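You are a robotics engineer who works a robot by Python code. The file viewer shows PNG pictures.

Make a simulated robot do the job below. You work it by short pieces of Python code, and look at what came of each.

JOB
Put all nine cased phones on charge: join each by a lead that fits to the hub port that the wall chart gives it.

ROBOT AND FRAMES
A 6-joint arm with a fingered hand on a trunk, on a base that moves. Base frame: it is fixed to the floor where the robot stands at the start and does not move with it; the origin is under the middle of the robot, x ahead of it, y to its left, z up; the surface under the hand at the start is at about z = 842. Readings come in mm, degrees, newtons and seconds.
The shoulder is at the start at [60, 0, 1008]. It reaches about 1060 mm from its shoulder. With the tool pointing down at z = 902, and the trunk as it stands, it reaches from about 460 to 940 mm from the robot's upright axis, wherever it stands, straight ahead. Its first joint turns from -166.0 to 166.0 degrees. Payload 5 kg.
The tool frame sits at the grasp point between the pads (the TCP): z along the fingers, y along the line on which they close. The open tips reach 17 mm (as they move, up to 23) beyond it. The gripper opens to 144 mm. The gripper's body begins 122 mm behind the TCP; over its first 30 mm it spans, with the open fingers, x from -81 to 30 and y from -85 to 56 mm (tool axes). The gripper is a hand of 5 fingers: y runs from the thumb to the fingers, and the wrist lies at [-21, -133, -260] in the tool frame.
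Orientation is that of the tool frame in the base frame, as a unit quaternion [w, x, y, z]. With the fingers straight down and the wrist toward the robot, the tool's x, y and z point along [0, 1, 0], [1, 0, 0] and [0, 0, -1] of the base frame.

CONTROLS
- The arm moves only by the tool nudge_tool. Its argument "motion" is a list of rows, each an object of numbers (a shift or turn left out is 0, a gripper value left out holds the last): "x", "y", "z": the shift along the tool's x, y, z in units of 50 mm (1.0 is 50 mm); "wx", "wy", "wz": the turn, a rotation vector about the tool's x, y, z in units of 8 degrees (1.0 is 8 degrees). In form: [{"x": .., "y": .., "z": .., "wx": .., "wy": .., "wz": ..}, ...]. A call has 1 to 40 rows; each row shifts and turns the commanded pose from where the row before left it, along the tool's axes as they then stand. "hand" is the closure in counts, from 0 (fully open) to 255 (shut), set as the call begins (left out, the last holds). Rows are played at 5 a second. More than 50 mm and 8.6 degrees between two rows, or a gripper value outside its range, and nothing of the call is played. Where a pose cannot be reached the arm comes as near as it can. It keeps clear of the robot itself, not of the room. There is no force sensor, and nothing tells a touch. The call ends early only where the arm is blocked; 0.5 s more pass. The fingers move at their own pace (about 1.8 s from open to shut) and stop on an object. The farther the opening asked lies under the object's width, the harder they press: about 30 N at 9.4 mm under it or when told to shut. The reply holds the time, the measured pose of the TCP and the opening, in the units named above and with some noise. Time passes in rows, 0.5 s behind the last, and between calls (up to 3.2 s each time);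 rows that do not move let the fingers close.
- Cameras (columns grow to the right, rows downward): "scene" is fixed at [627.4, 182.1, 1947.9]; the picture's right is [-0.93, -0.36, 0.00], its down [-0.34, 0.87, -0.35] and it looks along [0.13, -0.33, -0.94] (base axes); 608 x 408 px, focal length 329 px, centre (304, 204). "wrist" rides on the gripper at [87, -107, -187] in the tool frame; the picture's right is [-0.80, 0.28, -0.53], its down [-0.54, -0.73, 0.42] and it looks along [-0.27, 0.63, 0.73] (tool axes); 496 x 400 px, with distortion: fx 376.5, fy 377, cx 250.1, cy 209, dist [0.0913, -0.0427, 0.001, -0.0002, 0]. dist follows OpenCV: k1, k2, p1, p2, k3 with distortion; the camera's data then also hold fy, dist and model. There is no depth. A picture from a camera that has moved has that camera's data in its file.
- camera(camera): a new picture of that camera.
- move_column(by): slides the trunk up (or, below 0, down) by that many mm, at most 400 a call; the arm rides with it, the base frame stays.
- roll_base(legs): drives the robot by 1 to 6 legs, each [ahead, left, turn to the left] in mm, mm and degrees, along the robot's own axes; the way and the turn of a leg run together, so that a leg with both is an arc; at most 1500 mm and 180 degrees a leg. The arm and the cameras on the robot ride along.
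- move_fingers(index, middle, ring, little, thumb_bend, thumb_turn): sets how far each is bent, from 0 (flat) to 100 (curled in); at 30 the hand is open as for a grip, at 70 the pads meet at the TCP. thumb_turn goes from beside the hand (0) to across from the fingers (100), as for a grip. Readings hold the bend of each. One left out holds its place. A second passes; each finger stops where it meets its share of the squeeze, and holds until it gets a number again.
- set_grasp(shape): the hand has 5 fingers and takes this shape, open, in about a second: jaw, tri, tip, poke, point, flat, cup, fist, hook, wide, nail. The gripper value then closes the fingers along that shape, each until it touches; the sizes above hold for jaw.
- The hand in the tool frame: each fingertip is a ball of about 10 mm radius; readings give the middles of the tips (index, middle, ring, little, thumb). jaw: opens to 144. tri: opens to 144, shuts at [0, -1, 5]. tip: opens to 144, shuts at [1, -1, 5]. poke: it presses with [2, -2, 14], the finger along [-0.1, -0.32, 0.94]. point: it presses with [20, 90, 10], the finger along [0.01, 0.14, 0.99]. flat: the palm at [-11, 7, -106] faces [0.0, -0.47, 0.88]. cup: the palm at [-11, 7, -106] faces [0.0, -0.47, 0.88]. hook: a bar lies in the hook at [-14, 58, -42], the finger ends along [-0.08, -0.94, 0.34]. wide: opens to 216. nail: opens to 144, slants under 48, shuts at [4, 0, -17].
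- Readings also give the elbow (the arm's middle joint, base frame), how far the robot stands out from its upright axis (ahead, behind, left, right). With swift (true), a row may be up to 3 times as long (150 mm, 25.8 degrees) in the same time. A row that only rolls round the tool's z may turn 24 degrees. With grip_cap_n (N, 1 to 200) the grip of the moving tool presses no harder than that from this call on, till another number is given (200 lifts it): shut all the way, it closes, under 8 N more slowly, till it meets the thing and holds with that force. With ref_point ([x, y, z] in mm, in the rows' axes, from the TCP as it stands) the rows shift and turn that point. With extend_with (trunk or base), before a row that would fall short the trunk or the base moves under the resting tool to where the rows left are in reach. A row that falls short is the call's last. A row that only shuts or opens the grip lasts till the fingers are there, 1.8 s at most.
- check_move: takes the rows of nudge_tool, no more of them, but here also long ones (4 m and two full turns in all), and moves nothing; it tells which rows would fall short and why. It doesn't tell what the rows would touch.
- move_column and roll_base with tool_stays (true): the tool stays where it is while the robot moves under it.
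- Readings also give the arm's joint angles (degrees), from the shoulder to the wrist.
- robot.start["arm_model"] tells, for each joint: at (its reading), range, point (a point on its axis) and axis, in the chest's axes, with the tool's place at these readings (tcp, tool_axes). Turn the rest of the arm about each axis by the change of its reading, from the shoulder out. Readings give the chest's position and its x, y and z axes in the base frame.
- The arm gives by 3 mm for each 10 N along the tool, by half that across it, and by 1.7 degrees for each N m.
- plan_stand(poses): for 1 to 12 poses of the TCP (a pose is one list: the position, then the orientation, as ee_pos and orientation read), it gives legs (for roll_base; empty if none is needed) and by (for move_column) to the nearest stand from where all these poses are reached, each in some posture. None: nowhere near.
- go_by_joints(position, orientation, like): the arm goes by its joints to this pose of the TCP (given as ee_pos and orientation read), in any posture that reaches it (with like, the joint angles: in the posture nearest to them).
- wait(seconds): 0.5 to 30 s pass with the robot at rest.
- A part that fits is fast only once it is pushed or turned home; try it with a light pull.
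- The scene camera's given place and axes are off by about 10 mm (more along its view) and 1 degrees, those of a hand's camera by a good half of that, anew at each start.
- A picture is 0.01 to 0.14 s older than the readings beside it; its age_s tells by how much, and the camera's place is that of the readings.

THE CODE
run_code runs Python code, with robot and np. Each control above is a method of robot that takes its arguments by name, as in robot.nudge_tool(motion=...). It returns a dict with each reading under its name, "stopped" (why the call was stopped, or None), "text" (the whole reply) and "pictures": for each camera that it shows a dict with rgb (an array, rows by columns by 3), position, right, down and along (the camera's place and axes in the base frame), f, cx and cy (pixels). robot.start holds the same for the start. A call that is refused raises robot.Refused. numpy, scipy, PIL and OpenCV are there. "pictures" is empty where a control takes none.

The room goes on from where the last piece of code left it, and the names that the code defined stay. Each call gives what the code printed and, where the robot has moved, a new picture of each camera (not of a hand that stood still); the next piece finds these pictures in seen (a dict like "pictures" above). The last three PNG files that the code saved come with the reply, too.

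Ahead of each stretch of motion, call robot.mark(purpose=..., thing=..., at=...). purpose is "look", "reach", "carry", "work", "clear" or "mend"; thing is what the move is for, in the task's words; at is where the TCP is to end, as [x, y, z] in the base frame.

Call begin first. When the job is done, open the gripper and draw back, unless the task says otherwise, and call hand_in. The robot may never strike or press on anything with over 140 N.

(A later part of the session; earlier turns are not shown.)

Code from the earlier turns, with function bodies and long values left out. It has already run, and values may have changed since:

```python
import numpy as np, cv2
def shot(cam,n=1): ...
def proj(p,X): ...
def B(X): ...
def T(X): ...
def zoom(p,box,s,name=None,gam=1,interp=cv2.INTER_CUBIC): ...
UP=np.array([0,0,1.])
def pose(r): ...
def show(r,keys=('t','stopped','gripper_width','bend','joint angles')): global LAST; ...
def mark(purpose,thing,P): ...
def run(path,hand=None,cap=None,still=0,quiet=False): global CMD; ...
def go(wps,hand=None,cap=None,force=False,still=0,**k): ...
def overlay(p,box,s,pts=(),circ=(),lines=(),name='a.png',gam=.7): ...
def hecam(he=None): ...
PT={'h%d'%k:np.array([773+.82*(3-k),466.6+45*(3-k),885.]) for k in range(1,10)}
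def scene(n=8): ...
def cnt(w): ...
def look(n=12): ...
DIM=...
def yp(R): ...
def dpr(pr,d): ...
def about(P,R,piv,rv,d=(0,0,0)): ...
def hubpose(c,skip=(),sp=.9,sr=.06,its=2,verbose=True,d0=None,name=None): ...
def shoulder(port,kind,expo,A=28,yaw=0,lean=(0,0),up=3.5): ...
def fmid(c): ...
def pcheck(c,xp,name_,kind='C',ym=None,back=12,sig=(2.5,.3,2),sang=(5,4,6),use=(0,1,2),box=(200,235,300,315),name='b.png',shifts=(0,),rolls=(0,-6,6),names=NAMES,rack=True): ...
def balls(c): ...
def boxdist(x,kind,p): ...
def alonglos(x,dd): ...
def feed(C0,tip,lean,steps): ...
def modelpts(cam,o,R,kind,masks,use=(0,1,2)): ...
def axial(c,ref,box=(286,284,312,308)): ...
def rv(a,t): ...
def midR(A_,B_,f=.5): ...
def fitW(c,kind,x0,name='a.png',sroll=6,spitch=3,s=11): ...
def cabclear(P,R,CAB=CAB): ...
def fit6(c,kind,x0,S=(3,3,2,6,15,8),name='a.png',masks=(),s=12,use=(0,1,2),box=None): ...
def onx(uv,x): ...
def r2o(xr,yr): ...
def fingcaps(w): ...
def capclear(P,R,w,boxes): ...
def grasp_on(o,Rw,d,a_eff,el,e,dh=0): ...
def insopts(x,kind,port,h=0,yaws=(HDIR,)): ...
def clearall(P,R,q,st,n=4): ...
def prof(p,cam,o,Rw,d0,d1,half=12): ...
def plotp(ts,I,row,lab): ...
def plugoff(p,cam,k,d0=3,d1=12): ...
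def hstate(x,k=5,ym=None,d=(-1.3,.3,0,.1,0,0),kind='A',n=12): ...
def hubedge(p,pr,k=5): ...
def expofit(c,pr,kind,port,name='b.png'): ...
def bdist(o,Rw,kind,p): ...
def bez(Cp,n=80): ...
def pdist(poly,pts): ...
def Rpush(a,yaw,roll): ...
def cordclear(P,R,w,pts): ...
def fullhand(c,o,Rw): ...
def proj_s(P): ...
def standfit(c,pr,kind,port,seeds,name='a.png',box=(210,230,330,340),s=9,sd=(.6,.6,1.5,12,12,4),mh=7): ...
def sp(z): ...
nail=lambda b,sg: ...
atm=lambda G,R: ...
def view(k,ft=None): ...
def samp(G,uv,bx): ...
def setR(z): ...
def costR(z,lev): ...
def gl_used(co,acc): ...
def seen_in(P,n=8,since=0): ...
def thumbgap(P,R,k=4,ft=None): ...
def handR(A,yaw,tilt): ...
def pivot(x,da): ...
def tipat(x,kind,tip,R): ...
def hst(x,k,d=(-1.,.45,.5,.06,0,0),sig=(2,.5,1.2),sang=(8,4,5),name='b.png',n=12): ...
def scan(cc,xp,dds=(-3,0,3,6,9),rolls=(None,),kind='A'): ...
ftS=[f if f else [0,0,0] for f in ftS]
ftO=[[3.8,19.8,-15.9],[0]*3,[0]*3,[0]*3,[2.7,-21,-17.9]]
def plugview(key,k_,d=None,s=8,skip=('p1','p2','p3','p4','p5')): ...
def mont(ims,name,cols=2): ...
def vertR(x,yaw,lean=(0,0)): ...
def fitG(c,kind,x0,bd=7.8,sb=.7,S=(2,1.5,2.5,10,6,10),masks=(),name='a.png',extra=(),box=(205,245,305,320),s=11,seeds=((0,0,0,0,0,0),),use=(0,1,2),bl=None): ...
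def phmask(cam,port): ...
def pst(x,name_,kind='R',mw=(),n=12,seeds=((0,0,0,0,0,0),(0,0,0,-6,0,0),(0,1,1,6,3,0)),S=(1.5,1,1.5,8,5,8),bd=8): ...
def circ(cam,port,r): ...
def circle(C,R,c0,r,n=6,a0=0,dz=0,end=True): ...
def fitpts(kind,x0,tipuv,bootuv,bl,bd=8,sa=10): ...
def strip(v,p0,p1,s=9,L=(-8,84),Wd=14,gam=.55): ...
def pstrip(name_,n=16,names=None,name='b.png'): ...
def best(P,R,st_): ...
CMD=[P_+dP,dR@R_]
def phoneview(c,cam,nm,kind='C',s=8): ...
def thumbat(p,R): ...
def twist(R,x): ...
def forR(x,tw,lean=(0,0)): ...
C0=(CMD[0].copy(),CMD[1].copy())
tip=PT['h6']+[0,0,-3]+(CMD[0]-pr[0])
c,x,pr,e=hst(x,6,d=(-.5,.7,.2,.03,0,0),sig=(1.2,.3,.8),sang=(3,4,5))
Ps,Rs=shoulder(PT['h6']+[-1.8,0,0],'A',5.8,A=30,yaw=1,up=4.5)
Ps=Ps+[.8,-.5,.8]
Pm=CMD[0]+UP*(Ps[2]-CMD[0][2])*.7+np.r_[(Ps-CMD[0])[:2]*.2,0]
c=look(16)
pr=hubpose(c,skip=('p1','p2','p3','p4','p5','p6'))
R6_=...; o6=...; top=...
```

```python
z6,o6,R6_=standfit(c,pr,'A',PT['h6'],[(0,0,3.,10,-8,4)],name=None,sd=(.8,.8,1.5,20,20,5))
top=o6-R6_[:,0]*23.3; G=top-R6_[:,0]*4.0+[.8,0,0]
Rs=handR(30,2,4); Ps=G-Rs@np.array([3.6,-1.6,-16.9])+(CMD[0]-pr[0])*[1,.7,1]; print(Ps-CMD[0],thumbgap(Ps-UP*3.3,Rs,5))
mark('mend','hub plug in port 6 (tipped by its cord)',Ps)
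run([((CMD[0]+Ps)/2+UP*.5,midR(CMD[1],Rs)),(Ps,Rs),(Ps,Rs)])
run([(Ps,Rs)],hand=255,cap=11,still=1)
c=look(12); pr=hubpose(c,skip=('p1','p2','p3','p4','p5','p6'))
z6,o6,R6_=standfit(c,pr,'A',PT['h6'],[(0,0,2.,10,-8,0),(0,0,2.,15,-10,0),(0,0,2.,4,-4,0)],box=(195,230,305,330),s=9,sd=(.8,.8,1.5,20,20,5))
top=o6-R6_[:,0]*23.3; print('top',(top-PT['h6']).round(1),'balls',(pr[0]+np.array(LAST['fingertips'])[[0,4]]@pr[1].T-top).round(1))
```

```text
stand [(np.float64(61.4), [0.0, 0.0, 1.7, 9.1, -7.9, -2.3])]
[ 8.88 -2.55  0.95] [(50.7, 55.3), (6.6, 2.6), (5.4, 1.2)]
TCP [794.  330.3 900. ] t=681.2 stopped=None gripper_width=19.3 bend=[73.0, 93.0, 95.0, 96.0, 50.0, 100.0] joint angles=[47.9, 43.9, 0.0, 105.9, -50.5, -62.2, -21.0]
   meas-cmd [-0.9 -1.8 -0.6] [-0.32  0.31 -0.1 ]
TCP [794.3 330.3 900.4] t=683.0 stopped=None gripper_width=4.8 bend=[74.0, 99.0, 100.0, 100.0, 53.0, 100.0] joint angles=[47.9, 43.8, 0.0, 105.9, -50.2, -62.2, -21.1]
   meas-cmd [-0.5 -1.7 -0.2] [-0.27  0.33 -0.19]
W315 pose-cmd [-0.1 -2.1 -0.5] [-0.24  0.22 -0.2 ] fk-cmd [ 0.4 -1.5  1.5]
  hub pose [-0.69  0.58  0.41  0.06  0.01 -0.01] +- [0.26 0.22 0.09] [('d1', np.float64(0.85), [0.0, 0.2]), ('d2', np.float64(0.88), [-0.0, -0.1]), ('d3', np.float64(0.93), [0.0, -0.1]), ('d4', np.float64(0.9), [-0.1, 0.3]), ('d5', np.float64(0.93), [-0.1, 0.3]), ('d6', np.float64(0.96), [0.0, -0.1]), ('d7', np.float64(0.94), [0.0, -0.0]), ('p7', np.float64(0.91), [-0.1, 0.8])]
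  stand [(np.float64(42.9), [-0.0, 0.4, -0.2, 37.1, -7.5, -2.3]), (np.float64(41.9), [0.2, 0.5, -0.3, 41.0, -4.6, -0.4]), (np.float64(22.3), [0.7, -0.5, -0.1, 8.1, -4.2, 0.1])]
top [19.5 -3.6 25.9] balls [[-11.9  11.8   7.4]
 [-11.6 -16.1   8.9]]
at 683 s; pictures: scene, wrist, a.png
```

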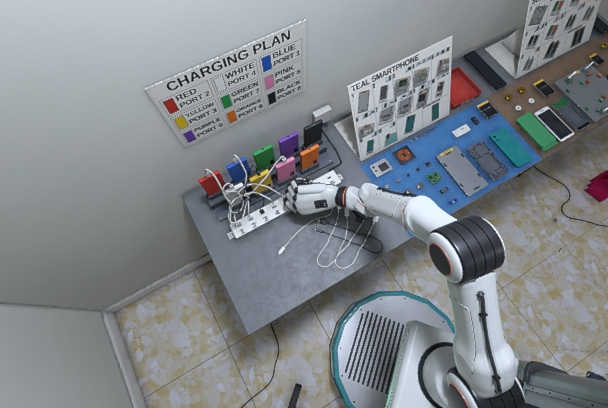

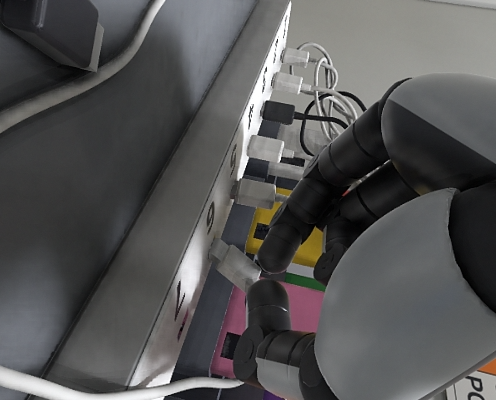

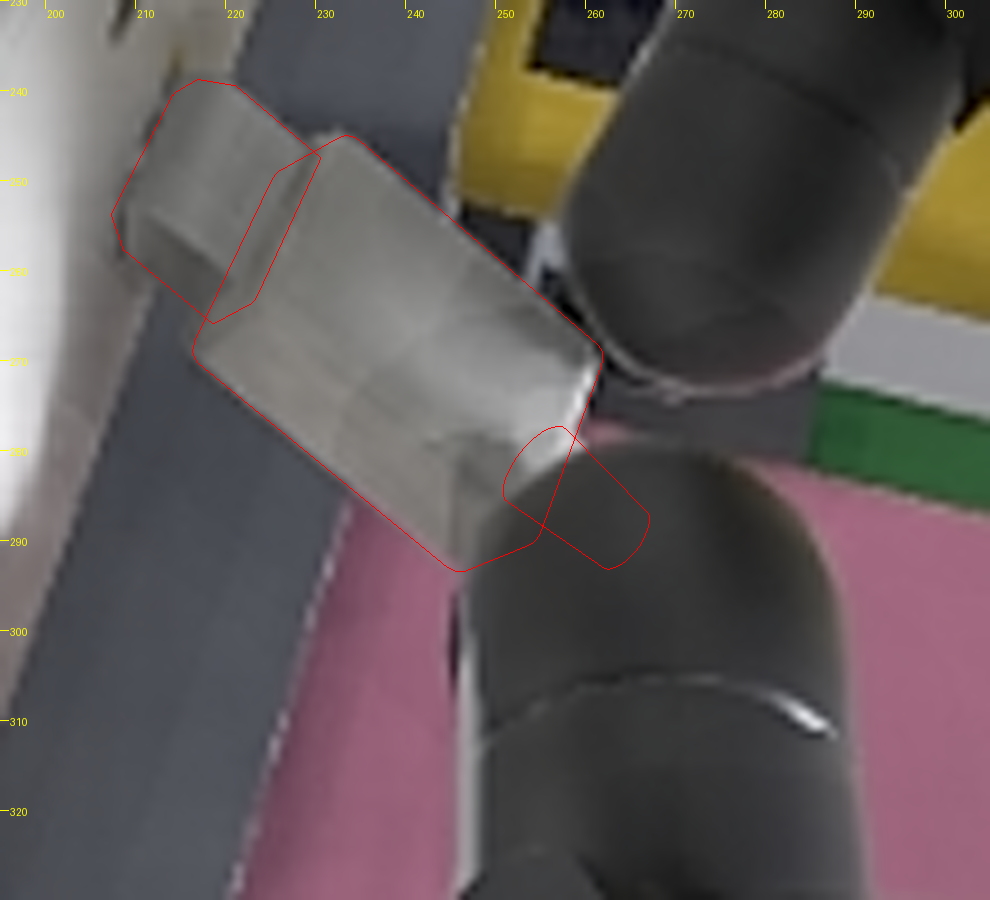

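```python
C0=(CMD[0].copy(),CMD[1].copy()); N0=np.array([15.5,-5.7,29.5]); piv=PT['h6']+N0+(CMD[0]-pr[0])
def arcp(ang,r,y): return np.array([r*np.sin(np.radians(ang)),y,r*np.cos(np.radians(ang))])-N0
run([about(*C0,piv,[rx,ry,0],d=arcp(*a)) for rx,ry,a in ((0,-.5,(26.5,31.8,-5.3)),(-.5,-1.5,(22,30.8,-4.5)),(-1,-2.5,(16,30.2,-3.6)),(-1.5,-3.5,(10,29.8,-2.8)),(-1.7,-4,(6,29.6,-2.3)))],cap=13)
c=look(8); pr=hubpose(c,skip=('p1','p2','p3','p4','p5','p6')); zoom(c,(170,200,320,350),6,'b.png',gam=.7)
z6,o6,R6_=standfit(c,pr,'A',PT['h6'],[(0,0,1.5,15,-4,0),(0,0,1.,25,-6,0),(0,0,0,37,-7,0)],box=(195,230,305,330),s=9,sd=(.8,.8,1.5,25,20,5))
top=o6-R6_[:,0]*23.3; print('top',(top-PT['h6']).round(1),'balls',(pr[0]+np.array(LAST['fingertips'])[[0,4]]@pr[1].T-top).round(1),yp(pr[1]))
```

```text
TCP [783.  333.7 903.1] t=684.5 stopped=None gripper_width=3.8 bend=[74.0, 100.0, 100.0, 100.0, 53.0, 100.0] joint angles=[47.3, 43.0, 0.0, 109.9, -44.1, -64.7, -29.4]
   meas-cmd [ 0.6 -1.7  2.1] [-0.25  0.07 -0.37]
W316 pose-cmd [ 0.6 -2.3  1.9] [-0.25  0.07 -0.35] fk-cmd [ 1.3 -0.7  3. ]
  hub pose [ 0.25  0.72 -0.25  0.05  0.   -0.02] +- [0.29 0.21 0.07] [('d1', np.float64(0.74), [0.0, -0.3]), ('d2', np.float64(0.82), [-0.1, 0.4]), ('d3', np.float64(0.86), [0.0, -0.1]), ('d4', np.float64(0.88), [0.0, -0.0]), ('d5', np.float64(0.86), [-0.2, 0.7]), ('d6', np.float64(0.9), [0.0, -0.1]), ('d7', np.float64(0.94), [-0.0, 0.0]), ('p7', np.float64(0.89), [-0.2, 0.6])]
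  stand [(np.float64(45.4), [-0.2, 0.3, 0.6, 8.0, -6.8, -0.8]), (np.float64(45.3), [-0.2, 0.3, 0.4, 9.1, -6.2, -0.9]), (np.float64(43.2), [-0.2, 0.7, 2.3, 5.4, -8.5, -1.2])]
top [ 4.3 -3.5 31.4] balls [[ -7.6  15.2   2.7]
 [ -7.1 -12.2   5.8]] [ 1. 26.  2.]
at 685 s; pictures: scene, wrist, b.png, a.png
```

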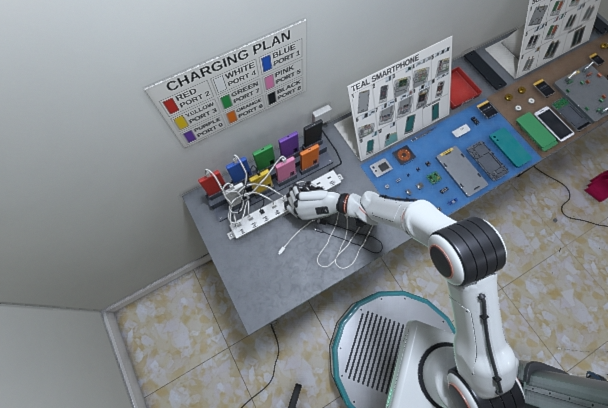

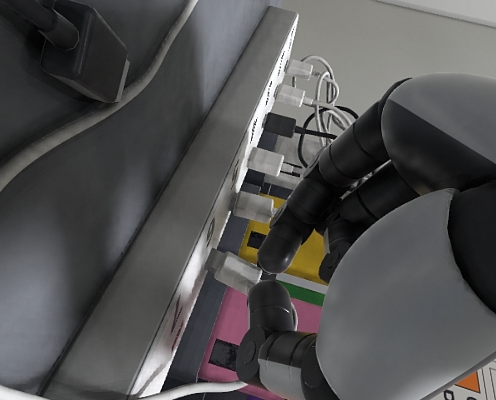

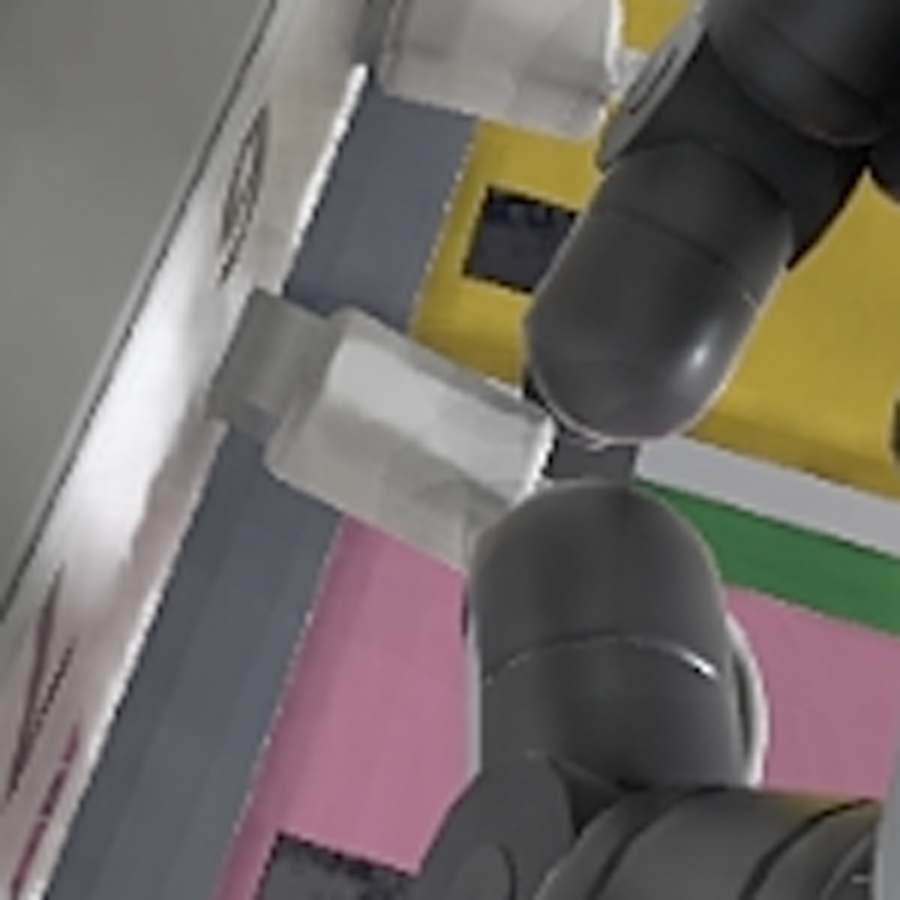

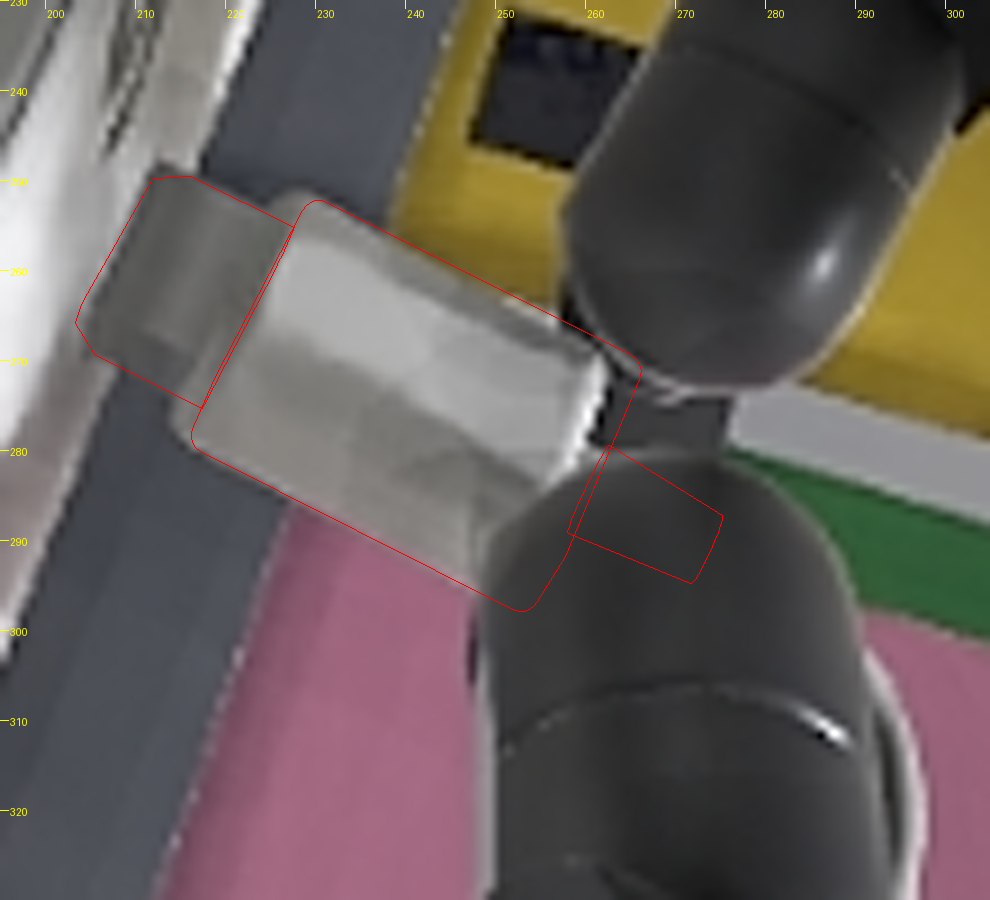

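```python
z6,o6,R6_=standfit(c,pr,'A',PT['h6'],[(0,0,d_,lx,ly,tw) for d_,lx,ly,tw in ((2.2,14,-3,0),(2.5,10,-5,0),(2.2,17,-1,3),(2.5,12,-4,-4))],box=(195,230,305,330),s=9,sd=(.8,.8,3,25,20,5))
top=o6-R6_[:,0]*23.3; print('top',(top-PT['h6']).round(1),'balls',(pr[0]+np.array(LAST['fingertips'])[[0,4]]@pr[1].T-top).round(1),yp(pr[1]))
```

```text
stand [(np.float64(47.2), [-0.4, 0.5, 2.1, 12.4, -4.5, 0.0]), (np.float64(47.2), [-0.5, 0.5, 2.1, 12.6, -4.4, 0.0]), (np.float64(47.2), [-0.7, 0.3, 2.1, 12.9, -4.2, -0.1])]
top [ 6.6 -2.  29.5] balls [[ -9.9  13.7   4.5]
 [ -9.4 -13.7   7.6]] [ 1. 26.  2.]
at 685 s; pictures: a.png
```

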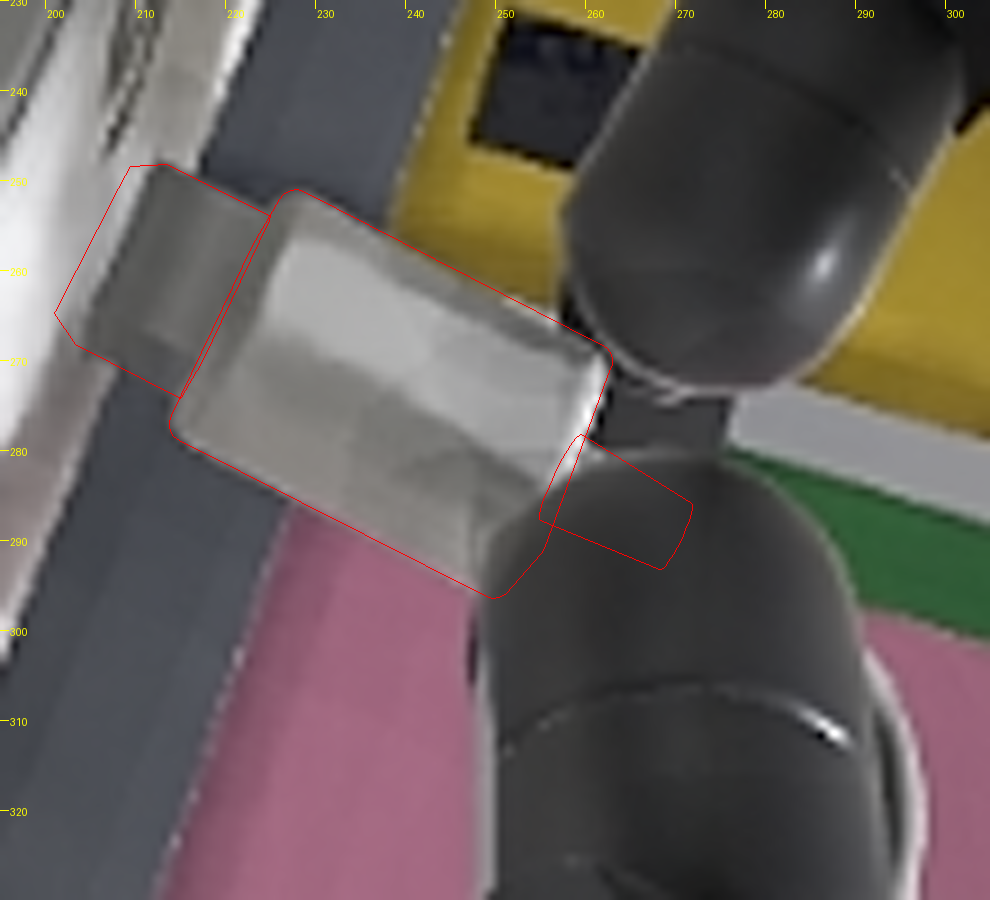

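```python
import inspect
c=look(12)
from PIL import Image
im=Image.fromarray(np.clip(c['rgb'],0,255).astype(np.uint8)) if 'rgb' in c else None
print(c.keys())
im.resize((992,800),Image.LANCZOS).save('w.png')
print(CMD[0].round(1), pose(LAST)[0].round(1), LAST['fingertips'], LAST['gripper_width'])
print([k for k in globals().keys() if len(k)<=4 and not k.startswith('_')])
```

```text
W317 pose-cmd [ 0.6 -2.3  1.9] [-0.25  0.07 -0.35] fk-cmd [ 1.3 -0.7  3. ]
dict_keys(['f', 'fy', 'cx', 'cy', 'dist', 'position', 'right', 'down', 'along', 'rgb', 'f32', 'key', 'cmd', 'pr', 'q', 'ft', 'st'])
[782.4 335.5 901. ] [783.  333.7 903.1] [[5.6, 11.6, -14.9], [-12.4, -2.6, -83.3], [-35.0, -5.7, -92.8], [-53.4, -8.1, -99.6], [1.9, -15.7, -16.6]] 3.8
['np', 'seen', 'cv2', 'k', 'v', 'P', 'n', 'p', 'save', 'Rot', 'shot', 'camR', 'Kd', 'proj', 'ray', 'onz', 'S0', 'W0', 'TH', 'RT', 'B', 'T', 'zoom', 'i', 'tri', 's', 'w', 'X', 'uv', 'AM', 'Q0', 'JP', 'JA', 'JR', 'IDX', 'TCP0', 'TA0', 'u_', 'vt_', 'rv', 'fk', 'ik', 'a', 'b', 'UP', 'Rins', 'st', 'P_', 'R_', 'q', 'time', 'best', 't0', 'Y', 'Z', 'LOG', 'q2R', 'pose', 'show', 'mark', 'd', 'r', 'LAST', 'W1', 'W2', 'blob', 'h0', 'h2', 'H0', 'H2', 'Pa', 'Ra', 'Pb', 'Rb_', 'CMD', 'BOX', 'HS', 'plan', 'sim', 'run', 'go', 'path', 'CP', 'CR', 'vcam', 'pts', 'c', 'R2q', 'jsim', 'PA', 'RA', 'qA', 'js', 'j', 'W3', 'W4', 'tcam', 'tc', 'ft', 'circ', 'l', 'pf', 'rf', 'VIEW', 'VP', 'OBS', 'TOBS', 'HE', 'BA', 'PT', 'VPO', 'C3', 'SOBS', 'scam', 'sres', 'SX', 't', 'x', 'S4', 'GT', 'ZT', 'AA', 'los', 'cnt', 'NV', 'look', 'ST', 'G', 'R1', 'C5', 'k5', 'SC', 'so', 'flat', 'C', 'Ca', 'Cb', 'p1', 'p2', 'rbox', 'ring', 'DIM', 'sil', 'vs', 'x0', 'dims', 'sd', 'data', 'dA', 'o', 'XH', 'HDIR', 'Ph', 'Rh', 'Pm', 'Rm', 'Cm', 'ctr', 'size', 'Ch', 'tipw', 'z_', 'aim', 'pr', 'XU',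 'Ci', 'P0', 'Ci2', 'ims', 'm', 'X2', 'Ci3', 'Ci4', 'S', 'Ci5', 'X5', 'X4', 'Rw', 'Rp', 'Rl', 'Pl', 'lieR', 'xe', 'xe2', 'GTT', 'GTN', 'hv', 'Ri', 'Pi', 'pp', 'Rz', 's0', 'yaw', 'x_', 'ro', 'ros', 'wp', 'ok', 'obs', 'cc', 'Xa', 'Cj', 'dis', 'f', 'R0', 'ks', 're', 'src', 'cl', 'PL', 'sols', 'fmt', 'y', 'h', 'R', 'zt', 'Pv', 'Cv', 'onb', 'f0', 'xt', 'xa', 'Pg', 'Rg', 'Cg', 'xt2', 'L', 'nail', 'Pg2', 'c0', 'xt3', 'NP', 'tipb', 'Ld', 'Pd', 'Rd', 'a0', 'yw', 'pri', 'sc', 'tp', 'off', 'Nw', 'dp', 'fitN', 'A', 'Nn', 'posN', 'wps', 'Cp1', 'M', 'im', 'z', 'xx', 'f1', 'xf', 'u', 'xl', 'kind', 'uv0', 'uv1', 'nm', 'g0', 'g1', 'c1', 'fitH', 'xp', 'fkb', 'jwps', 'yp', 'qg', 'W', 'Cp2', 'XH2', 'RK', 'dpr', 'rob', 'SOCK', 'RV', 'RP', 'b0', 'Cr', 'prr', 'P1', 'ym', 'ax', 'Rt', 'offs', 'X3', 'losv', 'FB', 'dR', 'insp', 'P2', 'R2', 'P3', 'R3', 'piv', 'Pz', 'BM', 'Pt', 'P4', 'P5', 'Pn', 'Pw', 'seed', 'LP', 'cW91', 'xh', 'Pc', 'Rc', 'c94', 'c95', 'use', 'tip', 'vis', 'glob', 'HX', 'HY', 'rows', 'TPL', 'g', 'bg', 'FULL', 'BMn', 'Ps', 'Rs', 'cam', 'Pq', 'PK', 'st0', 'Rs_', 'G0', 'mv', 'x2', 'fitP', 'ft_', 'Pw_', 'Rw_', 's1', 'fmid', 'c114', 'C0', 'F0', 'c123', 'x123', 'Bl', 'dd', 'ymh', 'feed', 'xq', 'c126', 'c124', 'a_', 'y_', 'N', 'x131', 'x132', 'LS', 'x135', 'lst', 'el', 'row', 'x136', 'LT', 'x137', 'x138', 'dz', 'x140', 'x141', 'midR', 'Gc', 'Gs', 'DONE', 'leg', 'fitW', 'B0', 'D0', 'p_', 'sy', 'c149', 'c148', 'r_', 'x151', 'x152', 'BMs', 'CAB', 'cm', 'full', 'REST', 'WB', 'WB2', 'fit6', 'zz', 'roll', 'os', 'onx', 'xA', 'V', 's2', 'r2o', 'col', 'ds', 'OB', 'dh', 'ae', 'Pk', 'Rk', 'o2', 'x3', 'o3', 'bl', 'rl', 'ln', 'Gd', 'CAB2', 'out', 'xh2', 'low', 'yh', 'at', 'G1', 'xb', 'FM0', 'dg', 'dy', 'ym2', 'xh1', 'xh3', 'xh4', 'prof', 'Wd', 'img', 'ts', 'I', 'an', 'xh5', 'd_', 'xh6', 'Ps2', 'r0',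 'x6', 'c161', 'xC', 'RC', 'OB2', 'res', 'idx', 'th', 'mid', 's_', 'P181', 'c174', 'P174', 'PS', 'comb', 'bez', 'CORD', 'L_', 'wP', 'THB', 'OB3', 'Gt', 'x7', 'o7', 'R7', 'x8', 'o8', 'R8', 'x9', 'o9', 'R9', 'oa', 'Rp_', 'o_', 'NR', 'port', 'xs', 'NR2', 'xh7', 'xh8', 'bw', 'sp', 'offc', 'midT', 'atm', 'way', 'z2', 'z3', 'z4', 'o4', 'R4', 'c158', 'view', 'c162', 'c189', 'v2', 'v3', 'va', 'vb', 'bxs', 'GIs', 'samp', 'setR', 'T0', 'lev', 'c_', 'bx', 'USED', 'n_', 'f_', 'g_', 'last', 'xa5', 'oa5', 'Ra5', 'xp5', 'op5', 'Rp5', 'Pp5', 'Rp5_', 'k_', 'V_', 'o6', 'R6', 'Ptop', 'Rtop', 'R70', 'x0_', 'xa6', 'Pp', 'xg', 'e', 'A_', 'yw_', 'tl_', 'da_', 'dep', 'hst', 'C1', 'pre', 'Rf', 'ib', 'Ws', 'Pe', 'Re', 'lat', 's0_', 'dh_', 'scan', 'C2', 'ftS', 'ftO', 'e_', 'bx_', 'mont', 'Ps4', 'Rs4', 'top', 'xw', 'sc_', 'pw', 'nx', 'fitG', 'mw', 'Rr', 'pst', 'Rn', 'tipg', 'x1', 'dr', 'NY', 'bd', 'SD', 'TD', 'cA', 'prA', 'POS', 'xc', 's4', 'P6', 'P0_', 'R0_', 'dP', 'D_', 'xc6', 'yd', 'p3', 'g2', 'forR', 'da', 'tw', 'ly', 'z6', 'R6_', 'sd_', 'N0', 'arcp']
at 685 s; pictures: w.png
```

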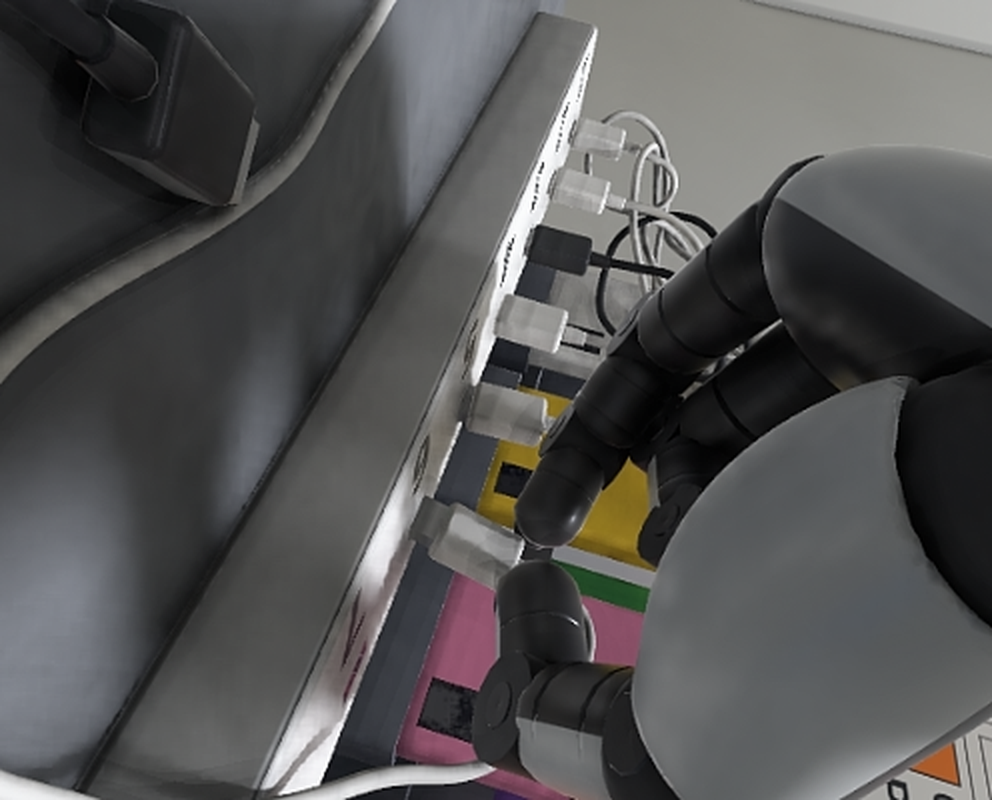

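```python
def st6(c,k=6,seeds=((0,0,2.5,10,-4,2),(0,0,3,3,0,4)),d=(-.5,.7,.2,.03,0,0),name='a.png',box=(190,220,320,330)):
    pr=dpr(c['pr'],np.array(d,float)); port=PT['h%d'%k]
    z,o,R=standfit(c,pr,'A',port,seeds,name=name,box=box,s=8)
    top=o-R[:,0]*DIM['A']['Lb']; bl=balls(c)@pr[1].T+pr[0]
    print('top-port',(top-port).round(1),'balls-top',(bl-top).round(1).tolist(),'hubedge',np.round(np.median(hubedge(c,pr,k)[0]),2))
    return z,o,R,top,bl,pr
z,o,R,top,bl,pr=st6(c)
print(thumbgap(*pr,k=5), yp(CMD[1]), N0)
```

```text
stand [(np.float64(45.9), [-0.5, 0.8, 1.8, 10.0, -5.5, -0.0]), (np.float64(45.0), [-0.5, 0.8, 1.8, 9.3, -5.9, -0.3])]
top-port [ 5.1 -2.3 30.1] balls-top [[-8.9, 14.0, 5.0], [-8.7, -13.3, 7.5]] hubedge 0.29
[(44.1, 47.5), (13.7, 13.9), (12.8, 12.5)] [ 1. 26.  2.] [15.5 -5.7 29.5]
at 685 s; pictures: a.png
```

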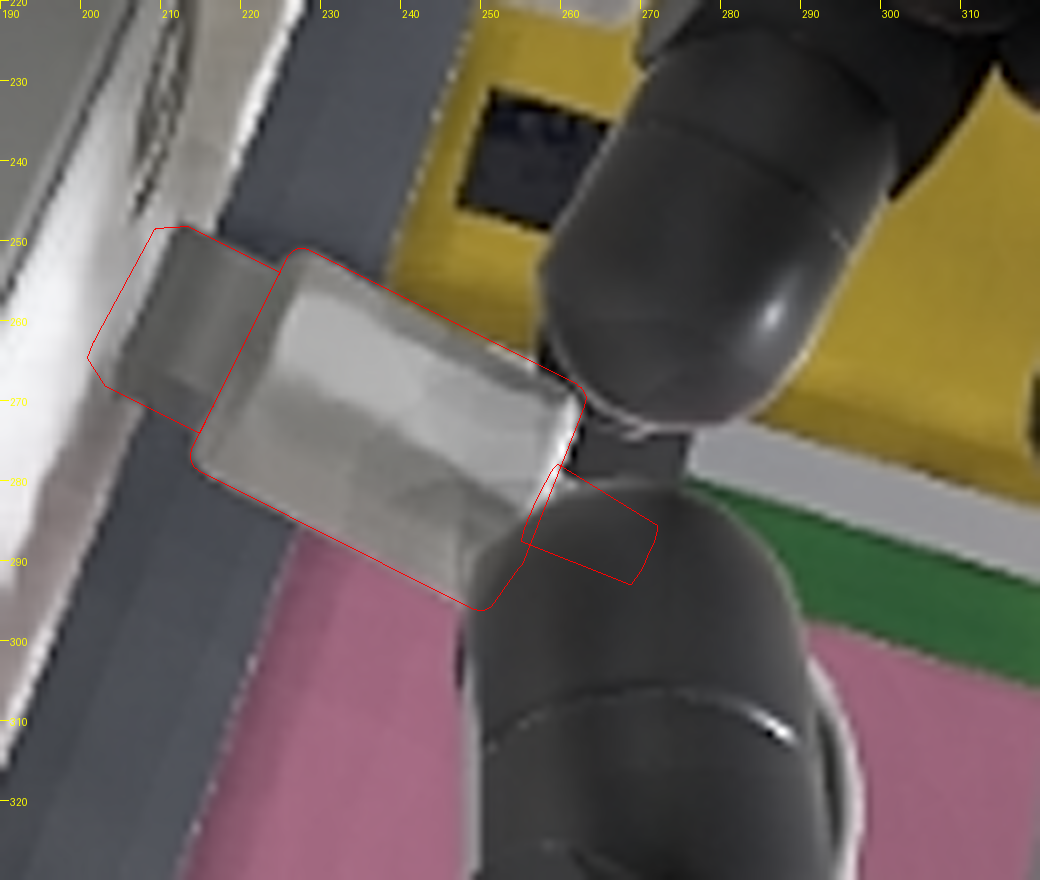

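```python
mark('mend','hub plug of the lead for the orange phone',CMD[0]+[-6,3,-1])
P1,R1=about(CMD[0],CMD[1],top,[0,0,2],np.array([-6,3,-.3]))
go([(P1,R1)],v=3,acc=1)
c=look(12); z,o,R,top,bl,pr=st6(c,seeds=((0,0,2.2,0,0,2),(0,0,2,5,-3,2)))
```

```text
sim: rows 3 err 0.0 jump 1 margin 37 q5 66..67 clear 30 ('cam', 'table') q [ 48.  44.   0. 110. -46. -67. -28.]
TCP [775.  337.4 901.4] t=685.4 stopped=None gripper_width=3.8 bend=[74.0, 100.0, 100.0, 100.0, 53.0, 100.0] joint angles=[47.9, 43.0, 0.0, 110.1, -46.5, -66.0, -28.3]
   meas-cmd [-1.3 -1.3  0.7] [-0.36  0.16 -0.  ]
W318 pose-cmd [-0.5 -1.7 -0.6] [-0.36  0.28 -0.12] fk-cmd [-0.4 -0.7  1.7]
  stand [(np.float64(40.8), [0.3, -0.5, 1.8, 1.0, -4.1, 3.2]), (np.float64(40.8), [0.2, -0.5, 1.8, 0.7, -4.3, 3.2])]
top-port [ 0.9 -2.8 30.6] balls-top [[-12.7, 16.6, 0.8], [-10.9, -6.2, 5.0]] hubedge 0.79
at 686 s; pictures: scene, wrist, a.png
```

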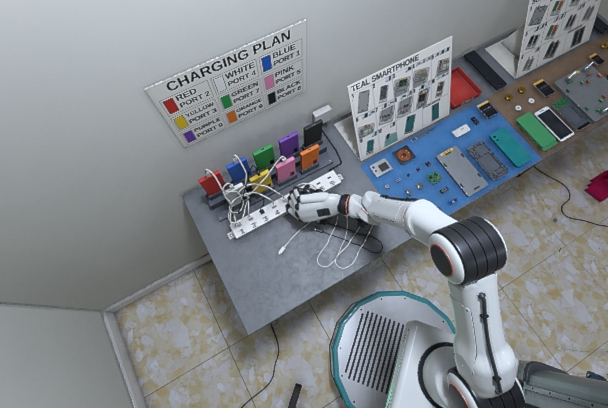

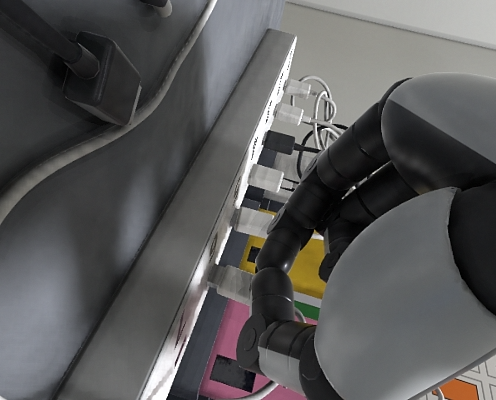

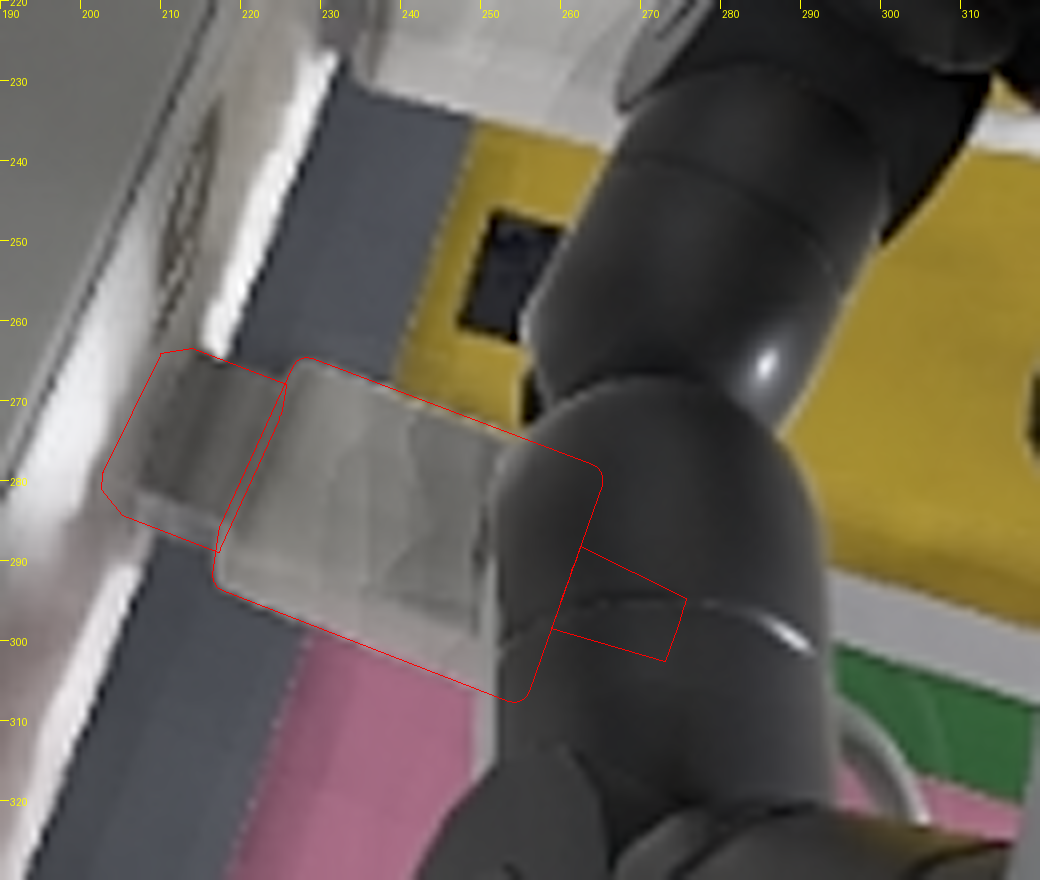

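```python
r=robot.camera(camera='wrist'); print({k:v for k,v in r.items() if k not in('pictures','text')})
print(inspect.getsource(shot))
c=look(12); c['ft']=r['fingertips']
overlay(c,(190,200,350,380),6,name='a.png',gam=.6)
print(balls(c))
```

```text
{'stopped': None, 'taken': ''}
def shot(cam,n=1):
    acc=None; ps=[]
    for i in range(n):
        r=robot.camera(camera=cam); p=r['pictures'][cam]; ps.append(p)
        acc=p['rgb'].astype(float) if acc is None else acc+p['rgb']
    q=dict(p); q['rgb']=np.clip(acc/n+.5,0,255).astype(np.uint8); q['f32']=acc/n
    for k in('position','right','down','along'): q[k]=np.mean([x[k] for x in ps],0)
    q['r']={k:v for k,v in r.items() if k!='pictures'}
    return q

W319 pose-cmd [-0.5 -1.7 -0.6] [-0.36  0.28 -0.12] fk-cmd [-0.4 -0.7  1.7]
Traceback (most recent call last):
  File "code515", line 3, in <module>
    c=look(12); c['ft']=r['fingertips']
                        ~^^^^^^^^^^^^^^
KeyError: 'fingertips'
at 686 s; pictures: none, as the robot has not moved
```

```python
c=look(16)
t=hecam(); ft=np.array(c['ft']); print(ft[[0,4]])
overlay(c,(190,200,350,380),6,name='a.png',gam=.6,circ=[(proj(t,f),376.7*r_/((f-t['position'])@t['along'])) for f,r_ in((ft[0],9.55),(ft[4],10.55))])
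print(balls(c))
```

```text
W320 pose-cmd [-0.5 -1.7 -0.6] [-0.36  0.28 -0.12] fk-cmd [-0.4 -0.7  1.7]
[[  5.6  11.6 -14.9]
 [  1.9 -15.7 -16.6]]
[[  5.92  10.51 -14.9 ]
 [  0.78 -13.88 -16.6 ]]
at 686 s; pictures: a.png
```

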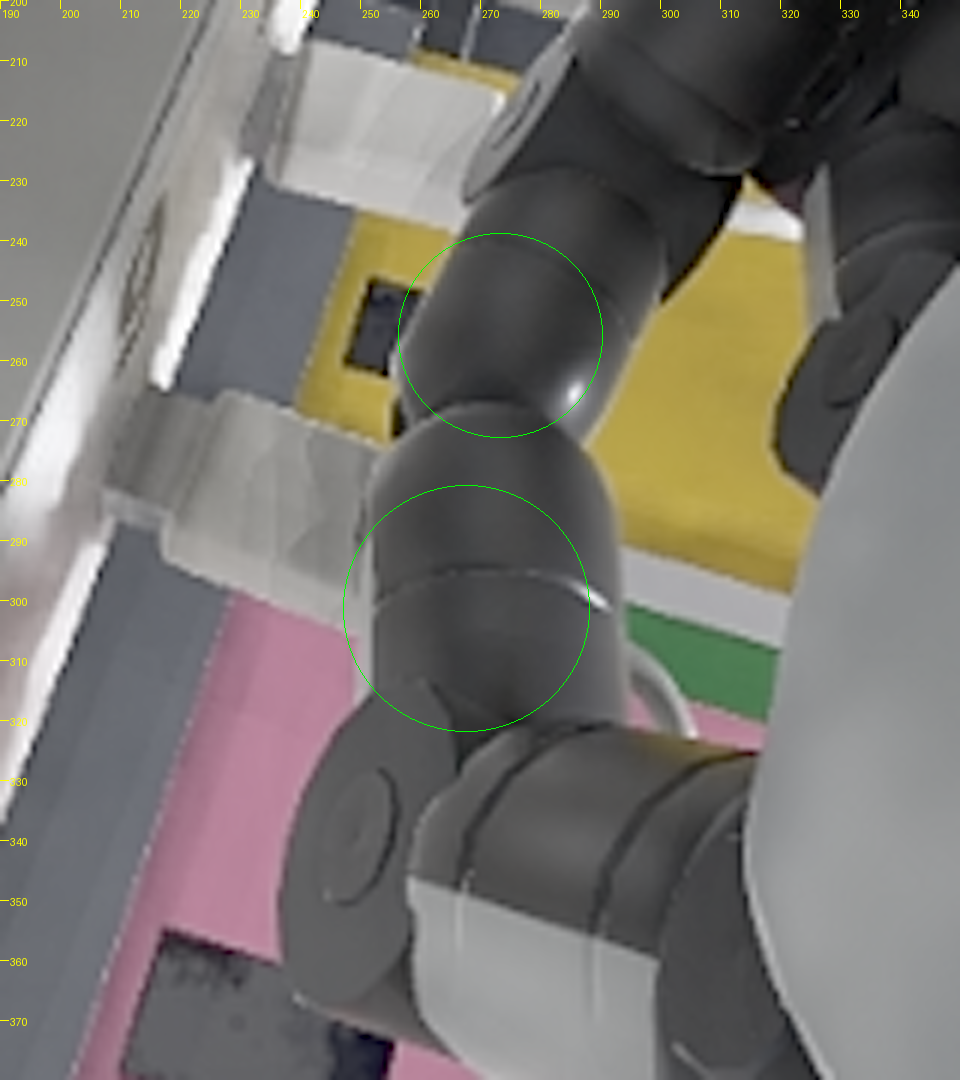

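```python
print(np.array(ftS)[[0,4]],np.array(ftO)[[0,4]])
c2=dict(c); f_=np.array(c['ft'],float); f_[0]=[5.3,9.3,-15.5]; f_[4]=[2.2,-10.2,-17.5]; c2['ft']=f_
for _ in range(2):
    b_=balls(c2); f_[0]=b_[0]; f_[4]=b_[1]; c2['ft']=f_
print(b_)
z,o,R,top,bl,pr=st6(c2,seeds=((0,0,2.0,0,0,2),(0,0,2,5,0,2),(0,0,2,8,4,2),(0,0,2,-4,-8,2)))
print([round(float(np.linalg.norm(np.maximum(np.abs(R.T@(b-(o-R[:,0]*11.65)))-[10.55,6.7,3.05],0))-1.1),1) for b in bl])
s=scene(12); m=proj(s,B(PT['h6'])).astype(int); zoom(s,(m[0]-50,m[1]-45,m[0]+70,m[1]+65),9,gam=.8).save('b.png')
```

```text
[[  4.6  13.2 -16.5]
 [  1.5 -17.  -19. ]] [[  3.8  19.8 -15.9]
 [  2.7 -21.  -17.9]]
[[  4.51   7.16 -15.5 ]
 [  2.7   -7.89 -17.5 ]]
  stand [(np.float64(42.8), [0.3, -0.5, 1.7, 0.1, -4.7, 3.4]), (np.float64(42.7), [0.3, -0.5, 1.7, 0.2, -4.6, 3.5]), (np.float64(42.7), [0.3, -0.5, 1.7, 0.1, -4.6, 3.4])]
top-port [ 0.4 -3.2 30.7] balls-top [[-11.8, 13.5, 2.1], [-12.0, -1.6, 4.1]] hubedge 0.8
[10.2, 9.4]
at 686 s; pictures: a.png, b.png
```

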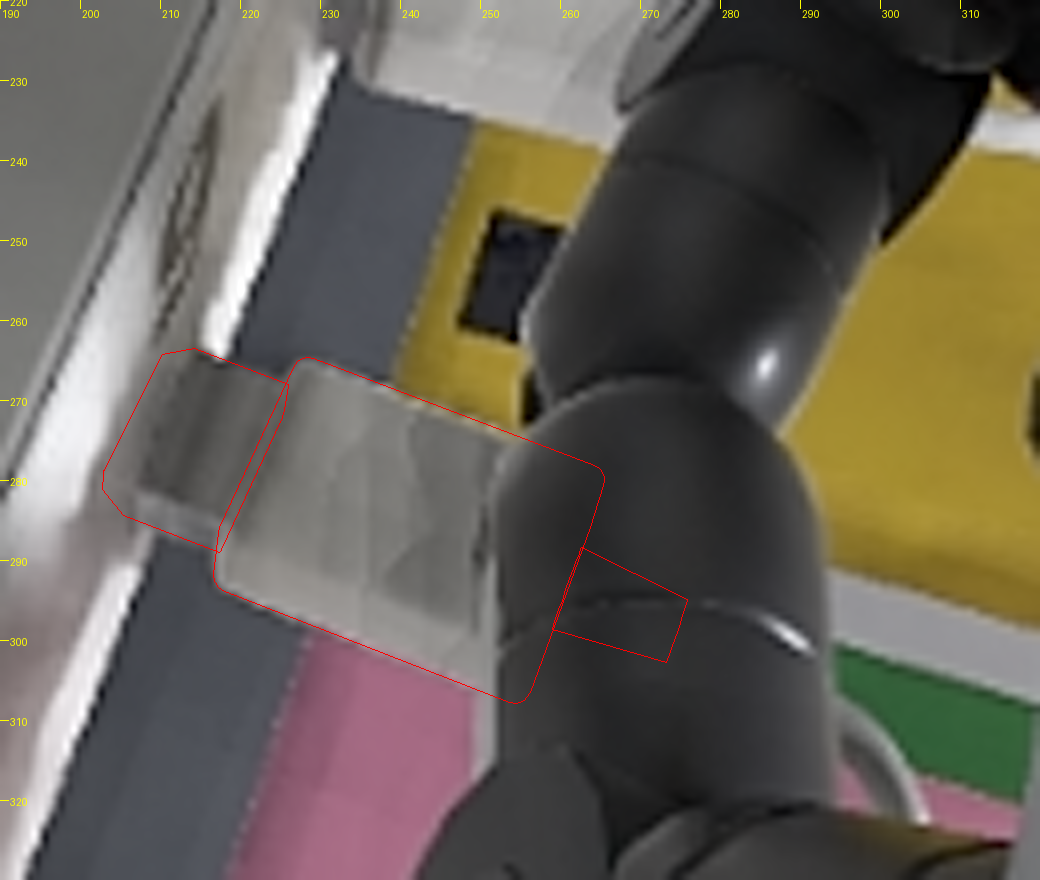

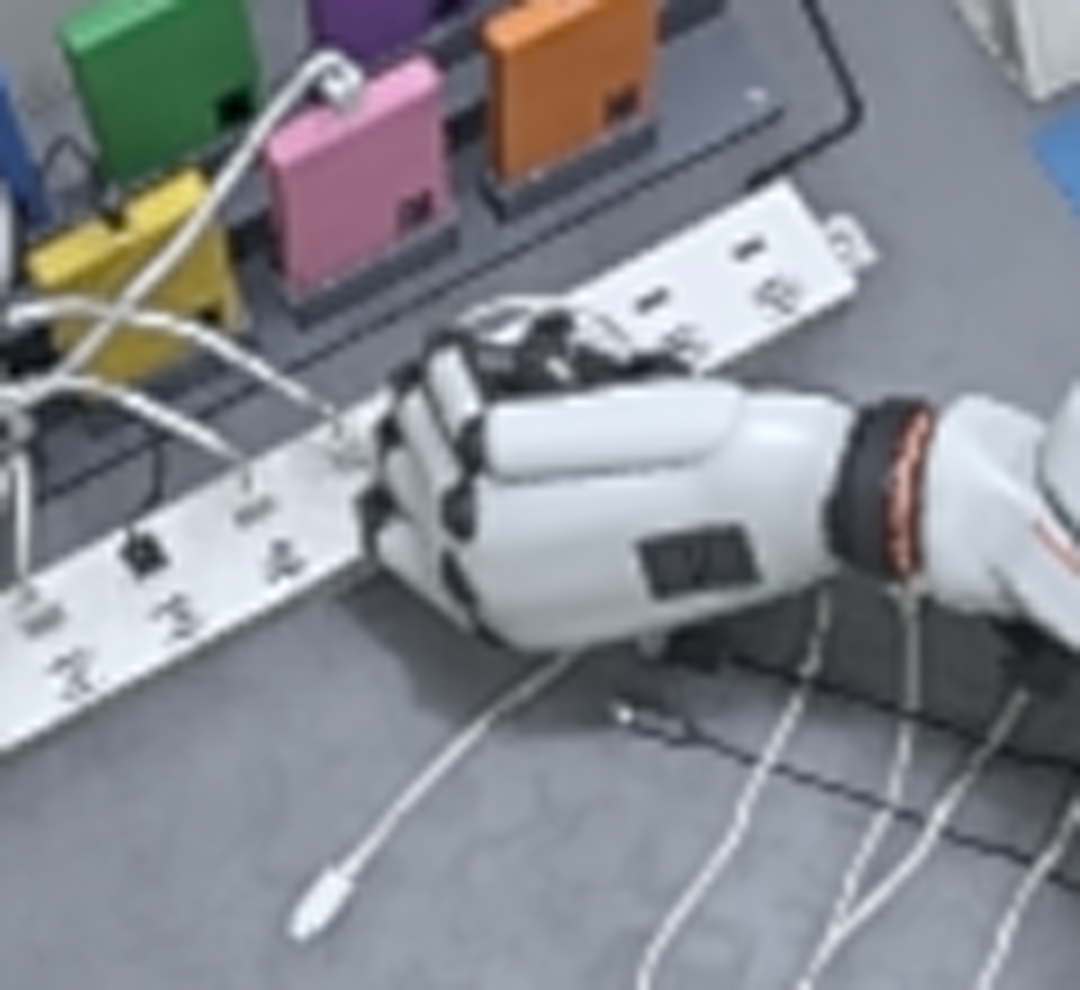

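```python
port=PT['h6']
Pn=CMD[0]+[7.5,-5.2,-5.0]; Rn=CMD[1]
print(thumbgap(Pn,Rn,k=5,ft=ftO))
mark('mend','hub plug of the lead for the orange phone',Pn)
run([(CMD[0]+[0,-2.5,0],Rn),(CMD[0]+[1.5,-4.5,-1],Rn),(CMD[0]+[5,-5.2,-3.3],Rn),(Pn,Rn)],hand=cnt(19))
c=look(12); z,o,R,top,bl,pr=st6(c,seeds=((0,0,2.0,0,-4,2),(0,0,2,10,-4,2),(0,0,2,-10,-4,2),(0,0,2,20,-8,2)))
```

```text
[(48.8, 53.5), (6.7, 8.8), (7.8, 7.9)]
TCP [783.2 331.8 894.9] t=687.1 stopped=None gripper_width=18.8 bend=[72.0, 93.0, 95.0, 96.0, 50.0, 100.0] joint angles=[48.4, 44.6, 0.0, 108.2, -47.2, -66.1, -27.8]
   meas-cmd [-0.6 -1.7 -0.8] [-0.4   0.25 -0.02]
W321 pose-cmd [-0.4 -2.3 -1.4] [-0.41  0.28 -0.14] fk-cmd [-0.6 -0.9  0.2]
  stand [(np.float64(56.9), [0.3, -0.7, 2.0, 7.0, -9.9, -1.7]), (np.float64(51.3), [0.3, -0.7, 2.4, 13.1, -5.5, -0.5]), (np.float64(27.1), [-0.2, 0.0, 2.0, -8.9, -4.6, 0.7])]
top-port [ 4.2 -6.3 29.8] balls-top [[-7.9, 23.8, -2.2], [-9.2, -17.2, -1.7]] hubedge 0.04
at 687 s; pictures: scene, wrist, a.png
```

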